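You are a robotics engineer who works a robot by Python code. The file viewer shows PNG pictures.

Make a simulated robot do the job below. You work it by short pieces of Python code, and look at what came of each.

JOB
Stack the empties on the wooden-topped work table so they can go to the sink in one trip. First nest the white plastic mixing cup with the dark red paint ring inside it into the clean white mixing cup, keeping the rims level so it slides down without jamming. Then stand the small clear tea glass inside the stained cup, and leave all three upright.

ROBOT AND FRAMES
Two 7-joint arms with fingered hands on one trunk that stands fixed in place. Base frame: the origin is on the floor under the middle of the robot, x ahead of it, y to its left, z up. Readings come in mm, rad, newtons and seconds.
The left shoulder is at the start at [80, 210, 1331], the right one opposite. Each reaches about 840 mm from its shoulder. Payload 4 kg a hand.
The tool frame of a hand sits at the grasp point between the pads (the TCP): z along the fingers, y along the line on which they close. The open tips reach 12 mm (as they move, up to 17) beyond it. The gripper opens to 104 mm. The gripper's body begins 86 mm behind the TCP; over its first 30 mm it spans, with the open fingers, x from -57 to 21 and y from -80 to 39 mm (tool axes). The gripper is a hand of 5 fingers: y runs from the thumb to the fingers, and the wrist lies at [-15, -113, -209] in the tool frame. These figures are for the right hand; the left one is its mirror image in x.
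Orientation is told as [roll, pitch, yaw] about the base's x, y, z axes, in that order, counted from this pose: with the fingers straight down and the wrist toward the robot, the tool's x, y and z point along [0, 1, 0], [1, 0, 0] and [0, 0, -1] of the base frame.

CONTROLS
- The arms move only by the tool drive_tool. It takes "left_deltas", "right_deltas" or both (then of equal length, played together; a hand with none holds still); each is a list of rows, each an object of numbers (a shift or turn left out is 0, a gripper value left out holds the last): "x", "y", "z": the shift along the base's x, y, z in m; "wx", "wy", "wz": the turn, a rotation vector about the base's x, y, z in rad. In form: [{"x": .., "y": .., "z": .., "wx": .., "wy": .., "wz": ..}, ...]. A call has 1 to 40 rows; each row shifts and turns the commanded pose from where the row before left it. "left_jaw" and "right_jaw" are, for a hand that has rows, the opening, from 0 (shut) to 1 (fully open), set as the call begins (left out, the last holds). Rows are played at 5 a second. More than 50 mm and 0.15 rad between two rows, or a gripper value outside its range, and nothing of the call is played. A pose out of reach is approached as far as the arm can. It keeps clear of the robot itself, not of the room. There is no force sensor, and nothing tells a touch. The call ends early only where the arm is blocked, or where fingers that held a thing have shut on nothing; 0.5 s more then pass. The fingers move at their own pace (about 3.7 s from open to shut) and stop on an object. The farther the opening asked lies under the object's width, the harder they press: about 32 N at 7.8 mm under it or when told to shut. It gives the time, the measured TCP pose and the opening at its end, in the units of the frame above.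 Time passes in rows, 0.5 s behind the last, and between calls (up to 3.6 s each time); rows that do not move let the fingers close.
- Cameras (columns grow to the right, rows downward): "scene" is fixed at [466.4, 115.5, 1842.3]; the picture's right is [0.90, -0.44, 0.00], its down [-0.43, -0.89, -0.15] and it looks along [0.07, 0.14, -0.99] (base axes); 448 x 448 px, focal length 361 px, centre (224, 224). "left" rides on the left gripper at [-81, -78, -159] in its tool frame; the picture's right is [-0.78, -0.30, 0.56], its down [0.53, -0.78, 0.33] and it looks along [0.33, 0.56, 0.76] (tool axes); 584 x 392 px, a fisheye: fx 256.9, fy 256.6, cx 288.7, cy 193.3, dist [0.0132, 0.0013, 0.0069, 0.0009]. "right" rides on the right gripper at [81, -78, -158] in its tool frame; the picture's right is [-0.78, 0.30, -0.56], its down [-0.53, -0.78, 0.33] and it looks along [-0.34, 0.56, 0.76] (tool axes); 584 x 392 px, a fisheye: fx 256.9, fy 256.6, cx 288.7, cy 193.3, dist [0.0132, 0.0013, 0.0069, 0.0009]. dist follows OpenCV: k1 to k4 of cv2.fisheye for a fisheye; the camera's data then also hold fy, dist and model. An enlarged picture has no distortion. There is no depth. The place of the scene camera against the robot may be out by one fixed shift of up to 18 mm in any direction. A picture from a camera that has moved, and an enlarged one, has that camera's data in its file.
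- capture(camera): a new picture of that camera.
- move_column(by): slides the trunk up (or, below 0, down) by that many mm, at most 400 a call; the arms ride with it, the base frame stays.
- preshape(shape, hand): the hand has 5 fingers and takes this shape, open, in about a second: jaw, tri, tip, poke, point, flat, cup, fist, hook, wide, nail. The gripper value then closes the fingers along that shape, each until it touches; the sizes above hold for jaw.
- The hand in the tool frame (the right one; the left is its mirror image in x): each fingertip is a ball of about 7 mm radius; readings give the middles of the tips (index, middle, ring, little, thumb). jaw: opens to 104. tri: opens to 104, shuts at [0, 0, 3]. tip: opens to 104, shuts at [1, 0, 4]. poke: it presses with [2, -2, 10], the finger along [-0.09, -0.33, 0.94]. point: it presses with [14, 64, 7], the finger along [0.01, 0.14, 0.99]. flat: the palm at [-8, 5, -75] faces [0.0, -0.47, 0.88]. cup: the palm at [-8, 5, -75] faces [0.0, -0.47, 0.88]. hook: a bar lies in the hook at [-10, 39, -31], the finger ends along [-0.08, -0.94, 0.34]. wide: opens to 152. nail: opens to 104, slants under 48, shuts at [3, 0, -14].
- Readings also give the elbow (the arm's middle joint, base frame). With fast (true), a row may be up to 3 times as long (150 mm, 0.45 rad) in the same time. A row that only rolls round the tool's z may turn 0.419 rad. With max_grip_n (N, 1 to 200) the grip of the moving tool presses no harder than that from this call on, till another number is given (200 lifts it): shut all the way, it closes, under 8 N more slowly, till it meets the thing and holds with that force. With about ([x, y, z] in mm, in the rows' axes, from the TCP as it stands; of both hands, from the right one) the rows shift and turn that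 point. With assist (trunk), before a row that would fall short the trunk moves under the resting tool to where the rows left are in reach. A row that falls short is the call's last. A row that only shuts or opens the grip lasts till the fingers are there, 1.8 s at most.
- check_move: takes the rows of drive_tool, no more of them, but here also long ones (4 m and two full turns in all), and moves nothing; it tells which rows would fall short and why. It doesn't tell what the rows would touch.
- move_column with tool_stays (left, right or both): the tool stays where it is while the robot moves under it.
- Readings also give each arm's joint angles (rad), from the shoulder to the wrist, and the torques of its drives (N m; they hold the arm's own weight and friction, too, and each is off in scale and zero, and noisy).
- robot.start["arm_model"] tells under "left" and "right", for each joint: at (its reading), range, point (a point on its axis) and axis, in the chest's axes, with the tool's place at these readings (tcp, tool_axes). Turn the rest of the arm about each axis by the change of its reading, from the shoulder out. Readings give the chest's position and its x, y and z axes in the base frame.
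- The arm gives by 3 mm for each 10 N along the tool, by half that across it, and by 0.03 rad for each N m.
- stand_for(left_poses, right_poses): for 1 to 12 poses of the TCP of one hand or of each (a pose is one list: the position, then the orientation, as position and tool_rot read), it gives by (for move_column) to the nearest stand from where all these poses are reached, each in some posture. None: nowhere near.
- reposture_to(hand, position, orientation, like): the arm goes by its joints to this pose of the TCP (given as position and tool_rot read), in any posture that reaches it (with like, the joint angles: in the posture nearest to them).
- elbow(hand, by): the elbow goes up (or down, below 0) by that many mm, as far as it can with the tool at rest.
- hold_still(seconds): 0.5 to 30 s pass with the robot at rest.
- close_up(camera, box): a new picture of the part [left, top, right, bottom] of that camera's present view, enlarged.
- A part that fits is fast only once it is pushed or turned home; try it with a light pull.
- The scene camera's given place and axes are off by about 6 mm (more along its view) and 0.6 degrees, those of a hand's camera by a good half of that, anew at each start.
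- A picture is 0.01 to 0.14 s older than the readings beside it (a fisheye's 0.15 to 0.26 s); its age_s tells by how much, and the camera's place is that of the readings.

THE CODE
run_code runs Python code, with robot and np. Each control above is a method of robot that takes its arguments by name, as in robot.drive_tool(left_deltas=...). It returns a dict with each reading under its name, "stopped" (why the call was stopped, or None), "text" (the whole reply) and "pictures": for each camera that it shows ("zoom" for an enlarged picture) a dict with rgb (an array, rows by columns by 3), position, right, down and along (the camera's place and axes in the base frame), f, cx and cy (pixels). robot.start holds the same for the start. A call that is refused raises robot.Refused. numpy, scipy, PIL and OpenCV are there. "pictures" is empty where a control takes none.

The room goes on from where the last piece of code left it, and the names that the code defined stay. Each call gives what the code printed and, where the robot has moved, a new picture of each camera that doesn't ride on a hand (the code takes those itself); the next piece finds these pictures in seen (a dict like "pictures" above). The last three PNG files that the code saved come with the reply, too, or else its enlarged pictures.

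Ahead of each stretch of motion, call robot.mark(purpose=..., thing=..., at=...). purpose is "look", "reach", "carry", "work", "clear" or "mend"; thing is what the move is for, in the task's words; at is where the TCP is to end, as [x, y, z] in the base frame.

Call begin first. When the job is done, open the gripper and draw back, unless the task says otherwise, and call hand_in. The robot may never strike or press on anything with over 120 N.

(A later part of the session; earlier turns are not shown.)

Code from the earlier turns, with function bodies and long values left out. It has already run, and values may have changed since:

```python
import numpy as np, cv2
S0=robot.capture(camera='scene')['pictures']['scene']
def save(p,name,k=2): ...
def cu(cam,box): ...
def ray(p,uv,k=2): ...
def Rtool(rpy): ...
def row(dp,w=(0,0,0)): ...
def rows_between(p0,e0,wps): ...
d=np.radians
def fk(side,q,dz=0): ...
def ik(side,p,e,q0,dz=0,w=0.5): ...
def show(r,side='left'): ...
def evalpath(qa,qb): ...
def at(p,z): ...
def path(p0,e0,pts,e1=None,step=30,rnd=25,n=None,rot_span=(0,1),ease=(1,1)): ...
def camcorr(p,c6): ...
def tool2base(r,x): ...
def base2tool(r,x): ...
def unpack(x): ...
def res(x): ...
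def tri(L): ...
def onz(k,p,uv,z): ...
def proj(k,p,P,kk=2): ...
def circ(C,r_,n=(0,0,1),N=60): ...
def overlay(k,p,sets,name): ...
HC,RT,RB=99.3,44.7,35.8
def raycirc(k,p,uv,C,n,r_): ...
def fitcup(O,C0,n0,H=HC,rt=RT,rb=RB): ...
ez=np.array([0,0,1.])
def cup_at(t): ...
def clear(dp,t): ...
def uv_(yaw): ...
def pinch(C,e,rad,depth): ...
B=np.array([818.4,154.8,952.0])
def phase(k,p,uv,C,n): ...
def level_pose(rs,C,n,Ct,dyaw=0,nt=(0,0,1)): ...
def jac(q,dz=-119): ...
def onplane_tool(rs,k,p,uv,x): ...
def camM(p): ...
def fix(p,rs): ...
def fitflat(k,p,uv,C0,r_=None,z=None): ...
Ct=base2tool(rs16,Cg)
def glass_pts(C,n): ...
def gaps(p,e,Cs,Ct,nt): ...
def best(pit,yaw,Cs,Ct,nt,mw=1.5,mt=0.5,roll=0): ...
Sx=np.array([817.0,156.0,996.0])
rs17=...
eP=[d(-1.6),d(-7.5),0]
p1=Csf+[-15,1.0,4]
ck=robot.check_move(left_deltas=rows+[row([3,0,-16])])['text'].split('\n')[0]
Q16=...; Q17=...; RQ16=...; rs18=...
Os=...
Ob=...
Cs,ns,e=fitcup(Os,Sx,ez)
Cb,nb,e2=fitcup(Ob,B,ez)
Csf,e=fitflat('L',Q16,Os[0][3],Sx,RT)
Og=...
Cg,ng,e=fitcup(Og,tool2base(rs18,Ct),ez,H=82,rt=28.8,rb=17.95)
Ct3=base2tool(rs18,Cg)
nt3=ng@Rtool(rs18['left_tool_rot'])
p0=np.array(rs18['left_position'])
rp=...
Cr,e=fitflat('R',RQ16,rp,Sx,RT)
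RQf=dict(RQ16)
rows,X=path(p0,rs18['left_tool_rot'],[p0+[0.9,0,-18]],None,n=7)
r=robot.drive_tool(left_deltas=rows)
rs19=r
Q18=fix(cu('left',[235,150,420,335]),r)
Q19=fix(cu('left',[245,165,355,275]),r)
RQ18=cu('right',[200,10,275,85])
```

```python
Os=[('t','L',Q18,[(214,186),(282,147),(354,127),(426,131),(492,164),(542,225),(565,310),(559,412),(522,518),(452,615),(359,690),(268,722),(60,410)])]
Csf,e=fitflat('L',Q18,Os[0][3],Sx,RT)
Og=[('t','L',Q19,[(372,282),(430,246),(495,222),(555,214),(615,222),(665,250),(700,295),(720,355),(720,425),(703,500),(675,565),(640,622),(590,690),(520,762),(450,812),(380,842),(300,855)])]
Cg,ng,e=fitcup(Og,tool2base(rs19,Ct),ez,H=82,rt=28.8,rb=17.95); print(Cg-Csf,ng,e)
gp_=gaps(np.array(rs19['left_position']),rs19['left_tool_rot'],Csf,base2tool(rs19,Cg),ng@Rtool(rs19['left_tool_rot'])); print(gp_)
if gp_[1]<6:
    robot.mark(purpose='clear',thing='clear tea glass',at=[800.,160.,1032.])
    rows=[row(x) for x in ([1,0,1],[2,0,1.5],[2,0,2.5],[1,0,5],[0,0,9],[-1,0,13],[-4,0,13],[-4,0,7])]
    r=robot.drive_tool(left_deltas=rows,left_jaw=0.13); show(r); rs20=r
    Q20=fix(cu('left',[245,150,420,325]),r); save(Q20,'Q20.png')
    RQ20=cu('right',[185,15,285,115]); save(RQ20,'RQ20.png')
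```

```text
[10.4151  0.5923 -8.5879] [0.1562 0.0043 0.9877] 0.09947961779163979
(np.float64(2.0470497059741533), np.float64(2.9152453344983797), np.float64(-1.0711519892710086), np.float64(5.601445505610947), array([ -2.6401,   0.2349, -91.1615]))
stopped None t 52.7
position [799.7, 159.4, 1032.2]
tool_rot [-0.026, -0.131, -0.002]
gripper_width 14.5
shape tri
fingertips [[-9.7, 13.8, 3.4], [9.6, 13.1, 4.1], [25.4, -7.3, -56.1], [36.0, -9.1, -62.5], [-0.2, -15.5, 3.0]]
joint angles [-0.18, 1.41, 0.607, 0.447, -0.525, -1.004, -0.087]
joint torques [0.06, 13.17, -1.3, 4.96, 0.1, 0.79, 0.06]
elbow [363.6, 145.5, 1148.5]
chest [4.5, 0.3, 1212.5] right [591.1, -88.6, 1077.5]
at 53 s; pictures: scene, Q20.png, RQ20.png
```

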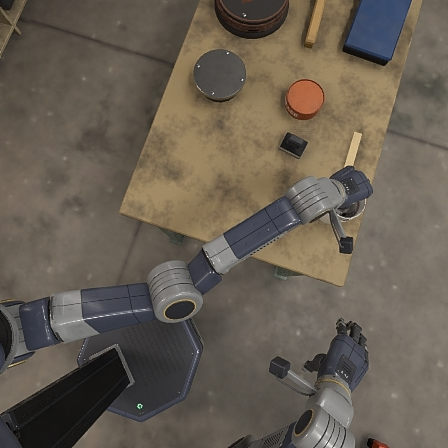

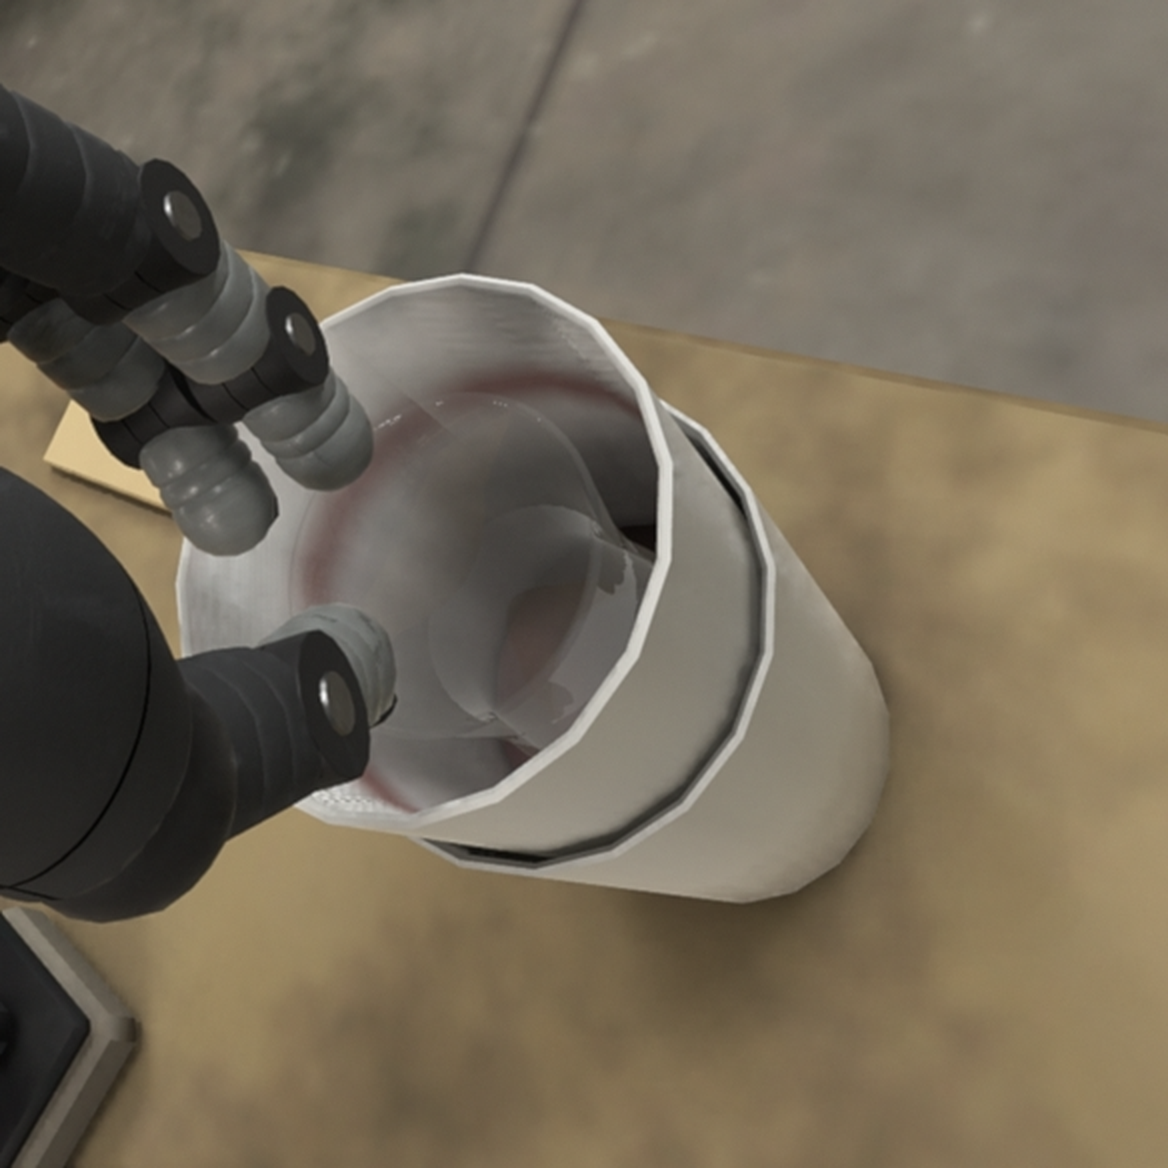

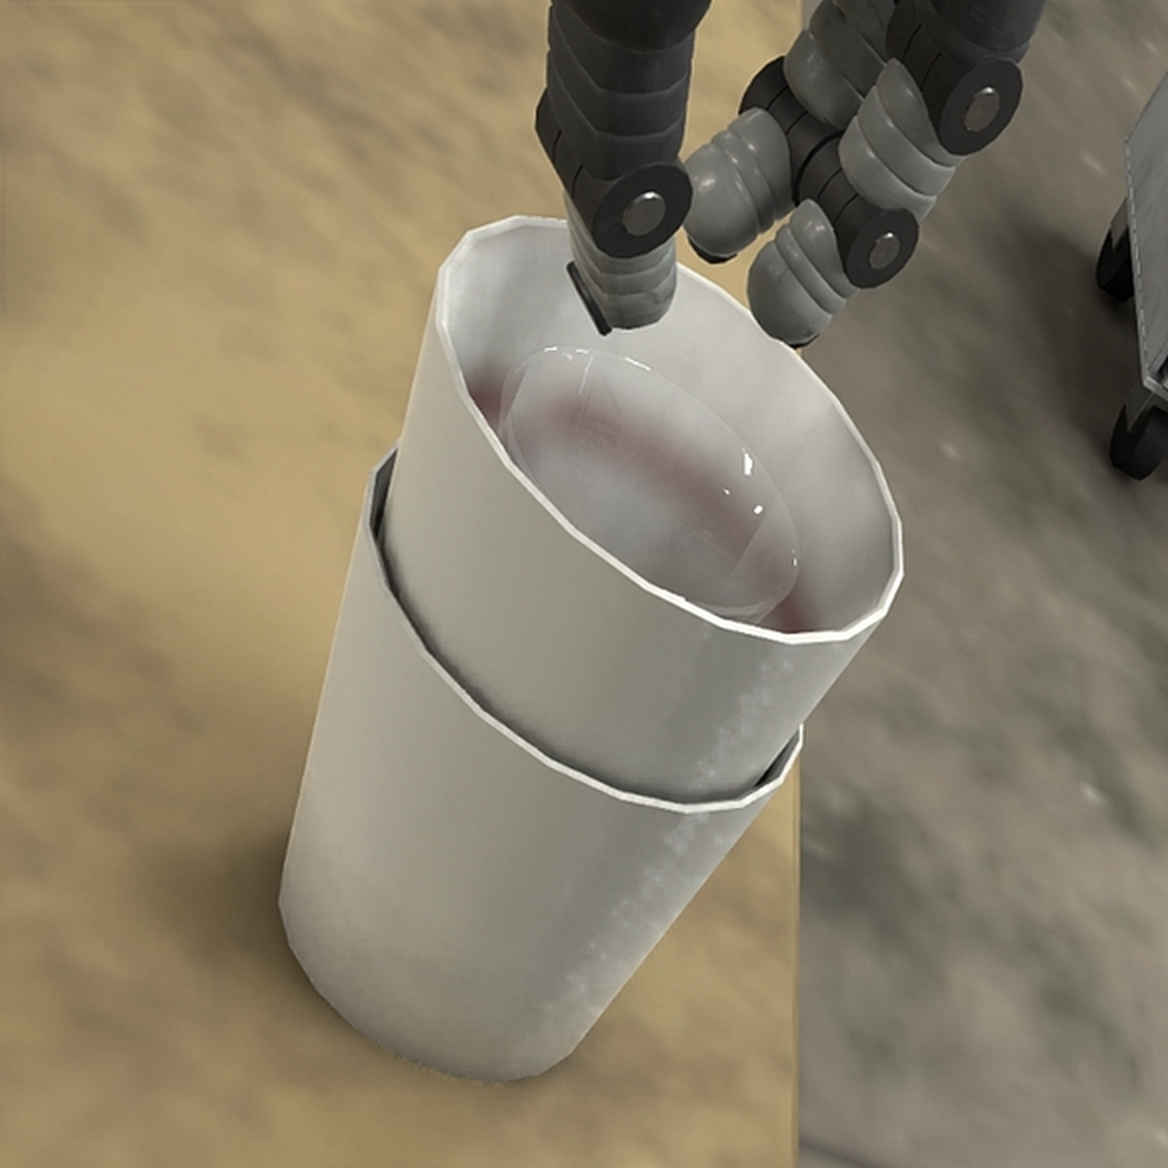

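```python
Os=[('t','L',Q20,[(320,322),(392,286),(464,273),(535,286),(598,321),(646,383),(672,464),(671,558),(640,656),(581,742),(498,801),(409,830),(328,823),(181,655),(175,586)])]
Ob=[('t','L',Q20,[(706,429),(750,489),(774,566),(773,652),(745,736),(690,805),(619,854),(540,875),(467,867)]),('b','L',Q20,[(744,903),(793,894),(836,868),(868,827),(887,776),(889,719),(873,666)])]
Og=[('t','L',Q20,[(375,422),(420,400),(470,391),(515,399),(555,423),(585,465),(600,520),(596,580),(572,645),(530,697),(480,727),(430,738),(385,733),(292,595),(296,540),(315,492)])]
Cs,ns,e=fitcup(Os,Sx,ez); Cb,nb,e2=fitcup(Ob,B,ez); Cg,ng,e3=fitcup(Og,Sx-13*ez,ez,rt=28.8)
for n_,C,n,ee in (('stained',Cs,ns,e),('clean',Cb,nb,e2),('glass',Cg,ng,e3)): print(n_,C.round(1),np.degrees(np.arccos(n[2])).round(1),round(ee,2))
if ng[2]>np.cos(d(4)):
    p0=np.array(rs20['left_position']); p1=np.array([620,230,1110.])
    robot.mark(purpose='clear',thing='stacked cups and tea glass',at=[float(a) for a in p1])
    rows,X=path(p0,rs20['left_tool_rot'],[p0+[-45,15,45],p1],None,step=16,rnd=15)
    r=robot.drive_tool(left_deltas=rows,left_jaw=1.0); show(r)
    save(cu('scene',[305,165,380,240]),'f1.png'); save(cu('right',[185,15,285,115]),'f2.png')
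    S9=robot.capture(camera='scene')['pictures']['scene']; save(np.hstack([S0['rgb'][:300,110:430],S9['rgb'][:300,110:430]]).astype(np.uint8),'f3.png')
```

```text
stained [817.4 158.9 994. ] 0.4 0.1
clean [817.6 158.9 950.6] 0.3 0.13
glass [817.  159.3 982.1] 0.9 0.12
stopped None t 57.0
position [620.5, 231.3, 1110.5]
tool_rot [-0.026, -0.131, -0.002]
gripper_width 102.9
shape tri
fingertips [[-9.0, 57.4, 3.2], [9.8, 59.2, 4.3], [25.5, -7.4, -55.6], [36.0, -9.1, -62.5], [0.5, -58.8, 2.2]]
joint angles [-0.342, 1.18, 0.658, 1.511, -0.433, -1.703, -0.459]
joint torques [0.07, 9.94, -2.73, 2.79, 0.33, 0.71, 0.09]
elbow [329.8, 105.7, 1084.0]
chest [3.2, 0.4, 1211.9] right [591.0, -88.6, 1077.6]
at 57 s; pictures: scene, f1.png, f2.png, f3.png
```

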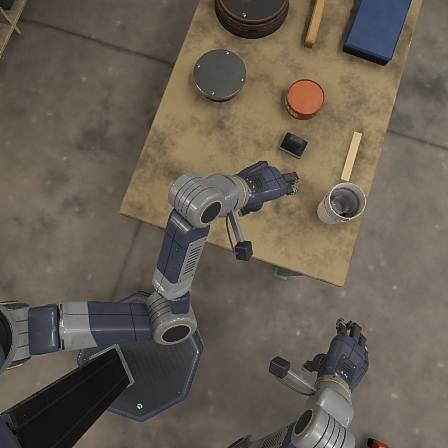

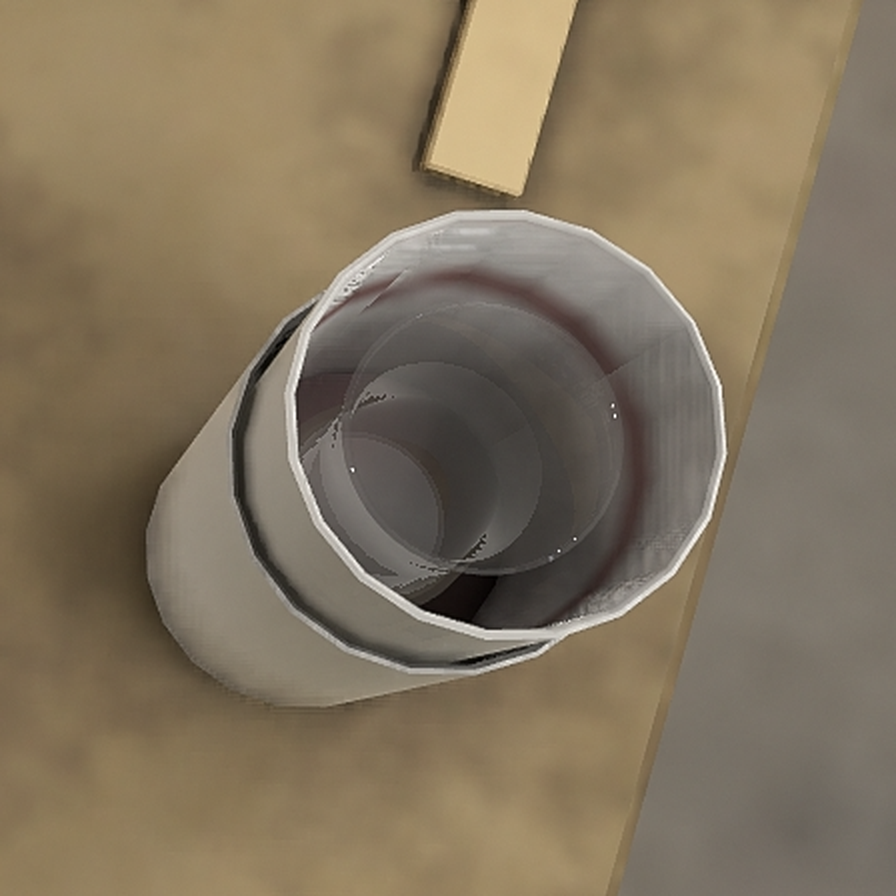

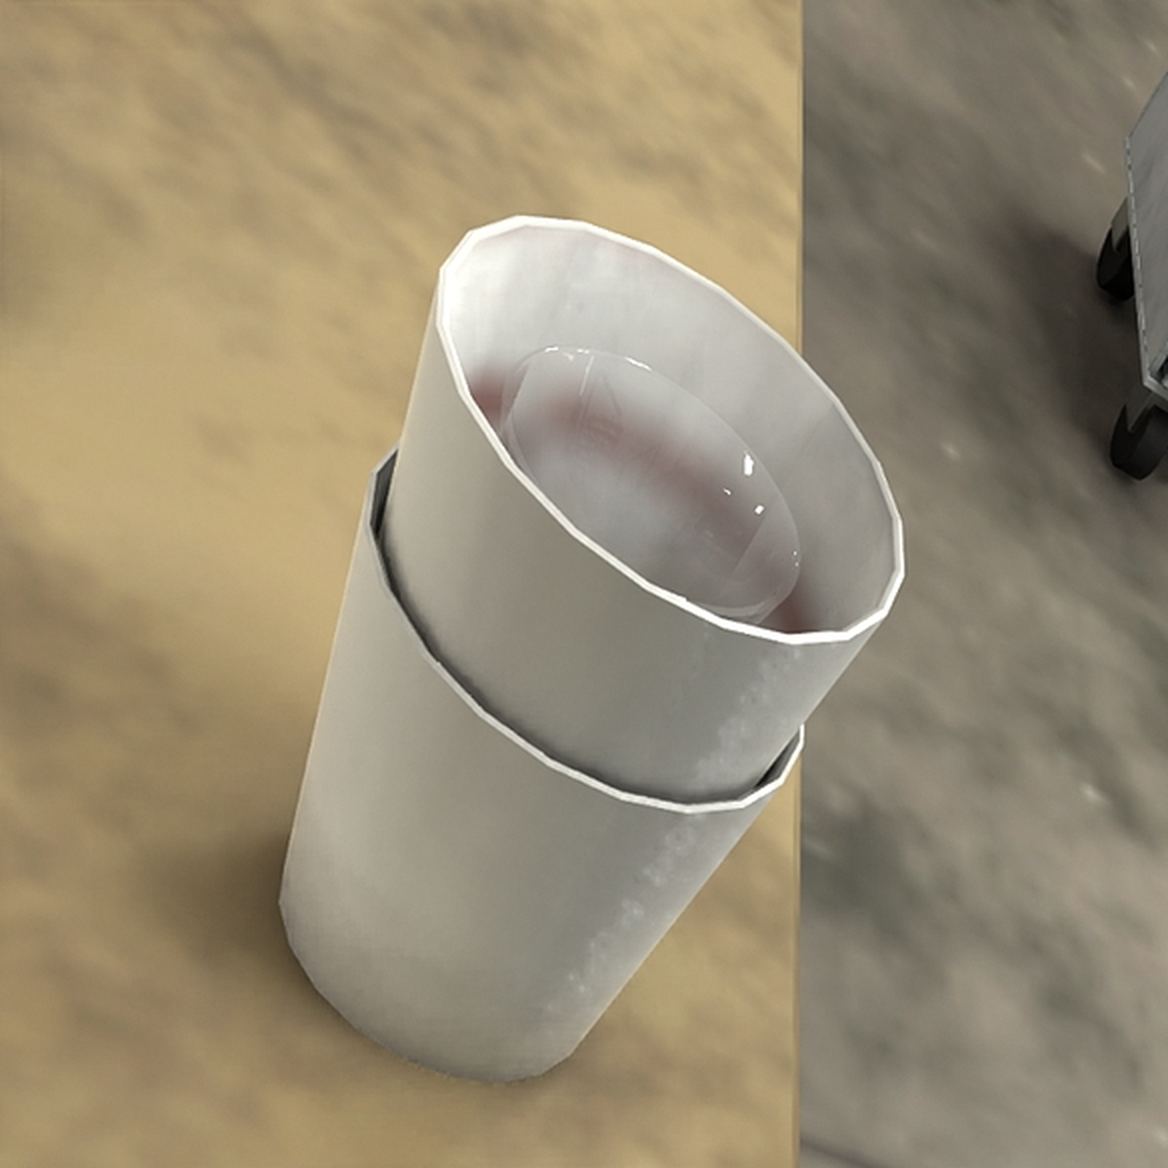

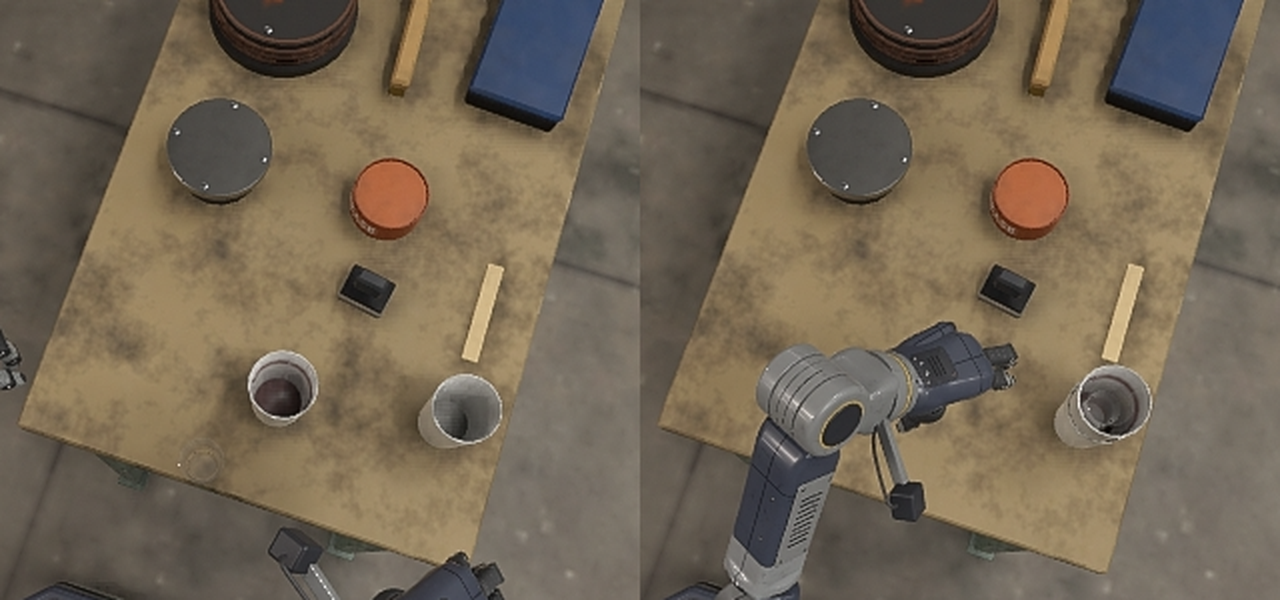

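Request:
hand_in()

```text
Handed in.
```

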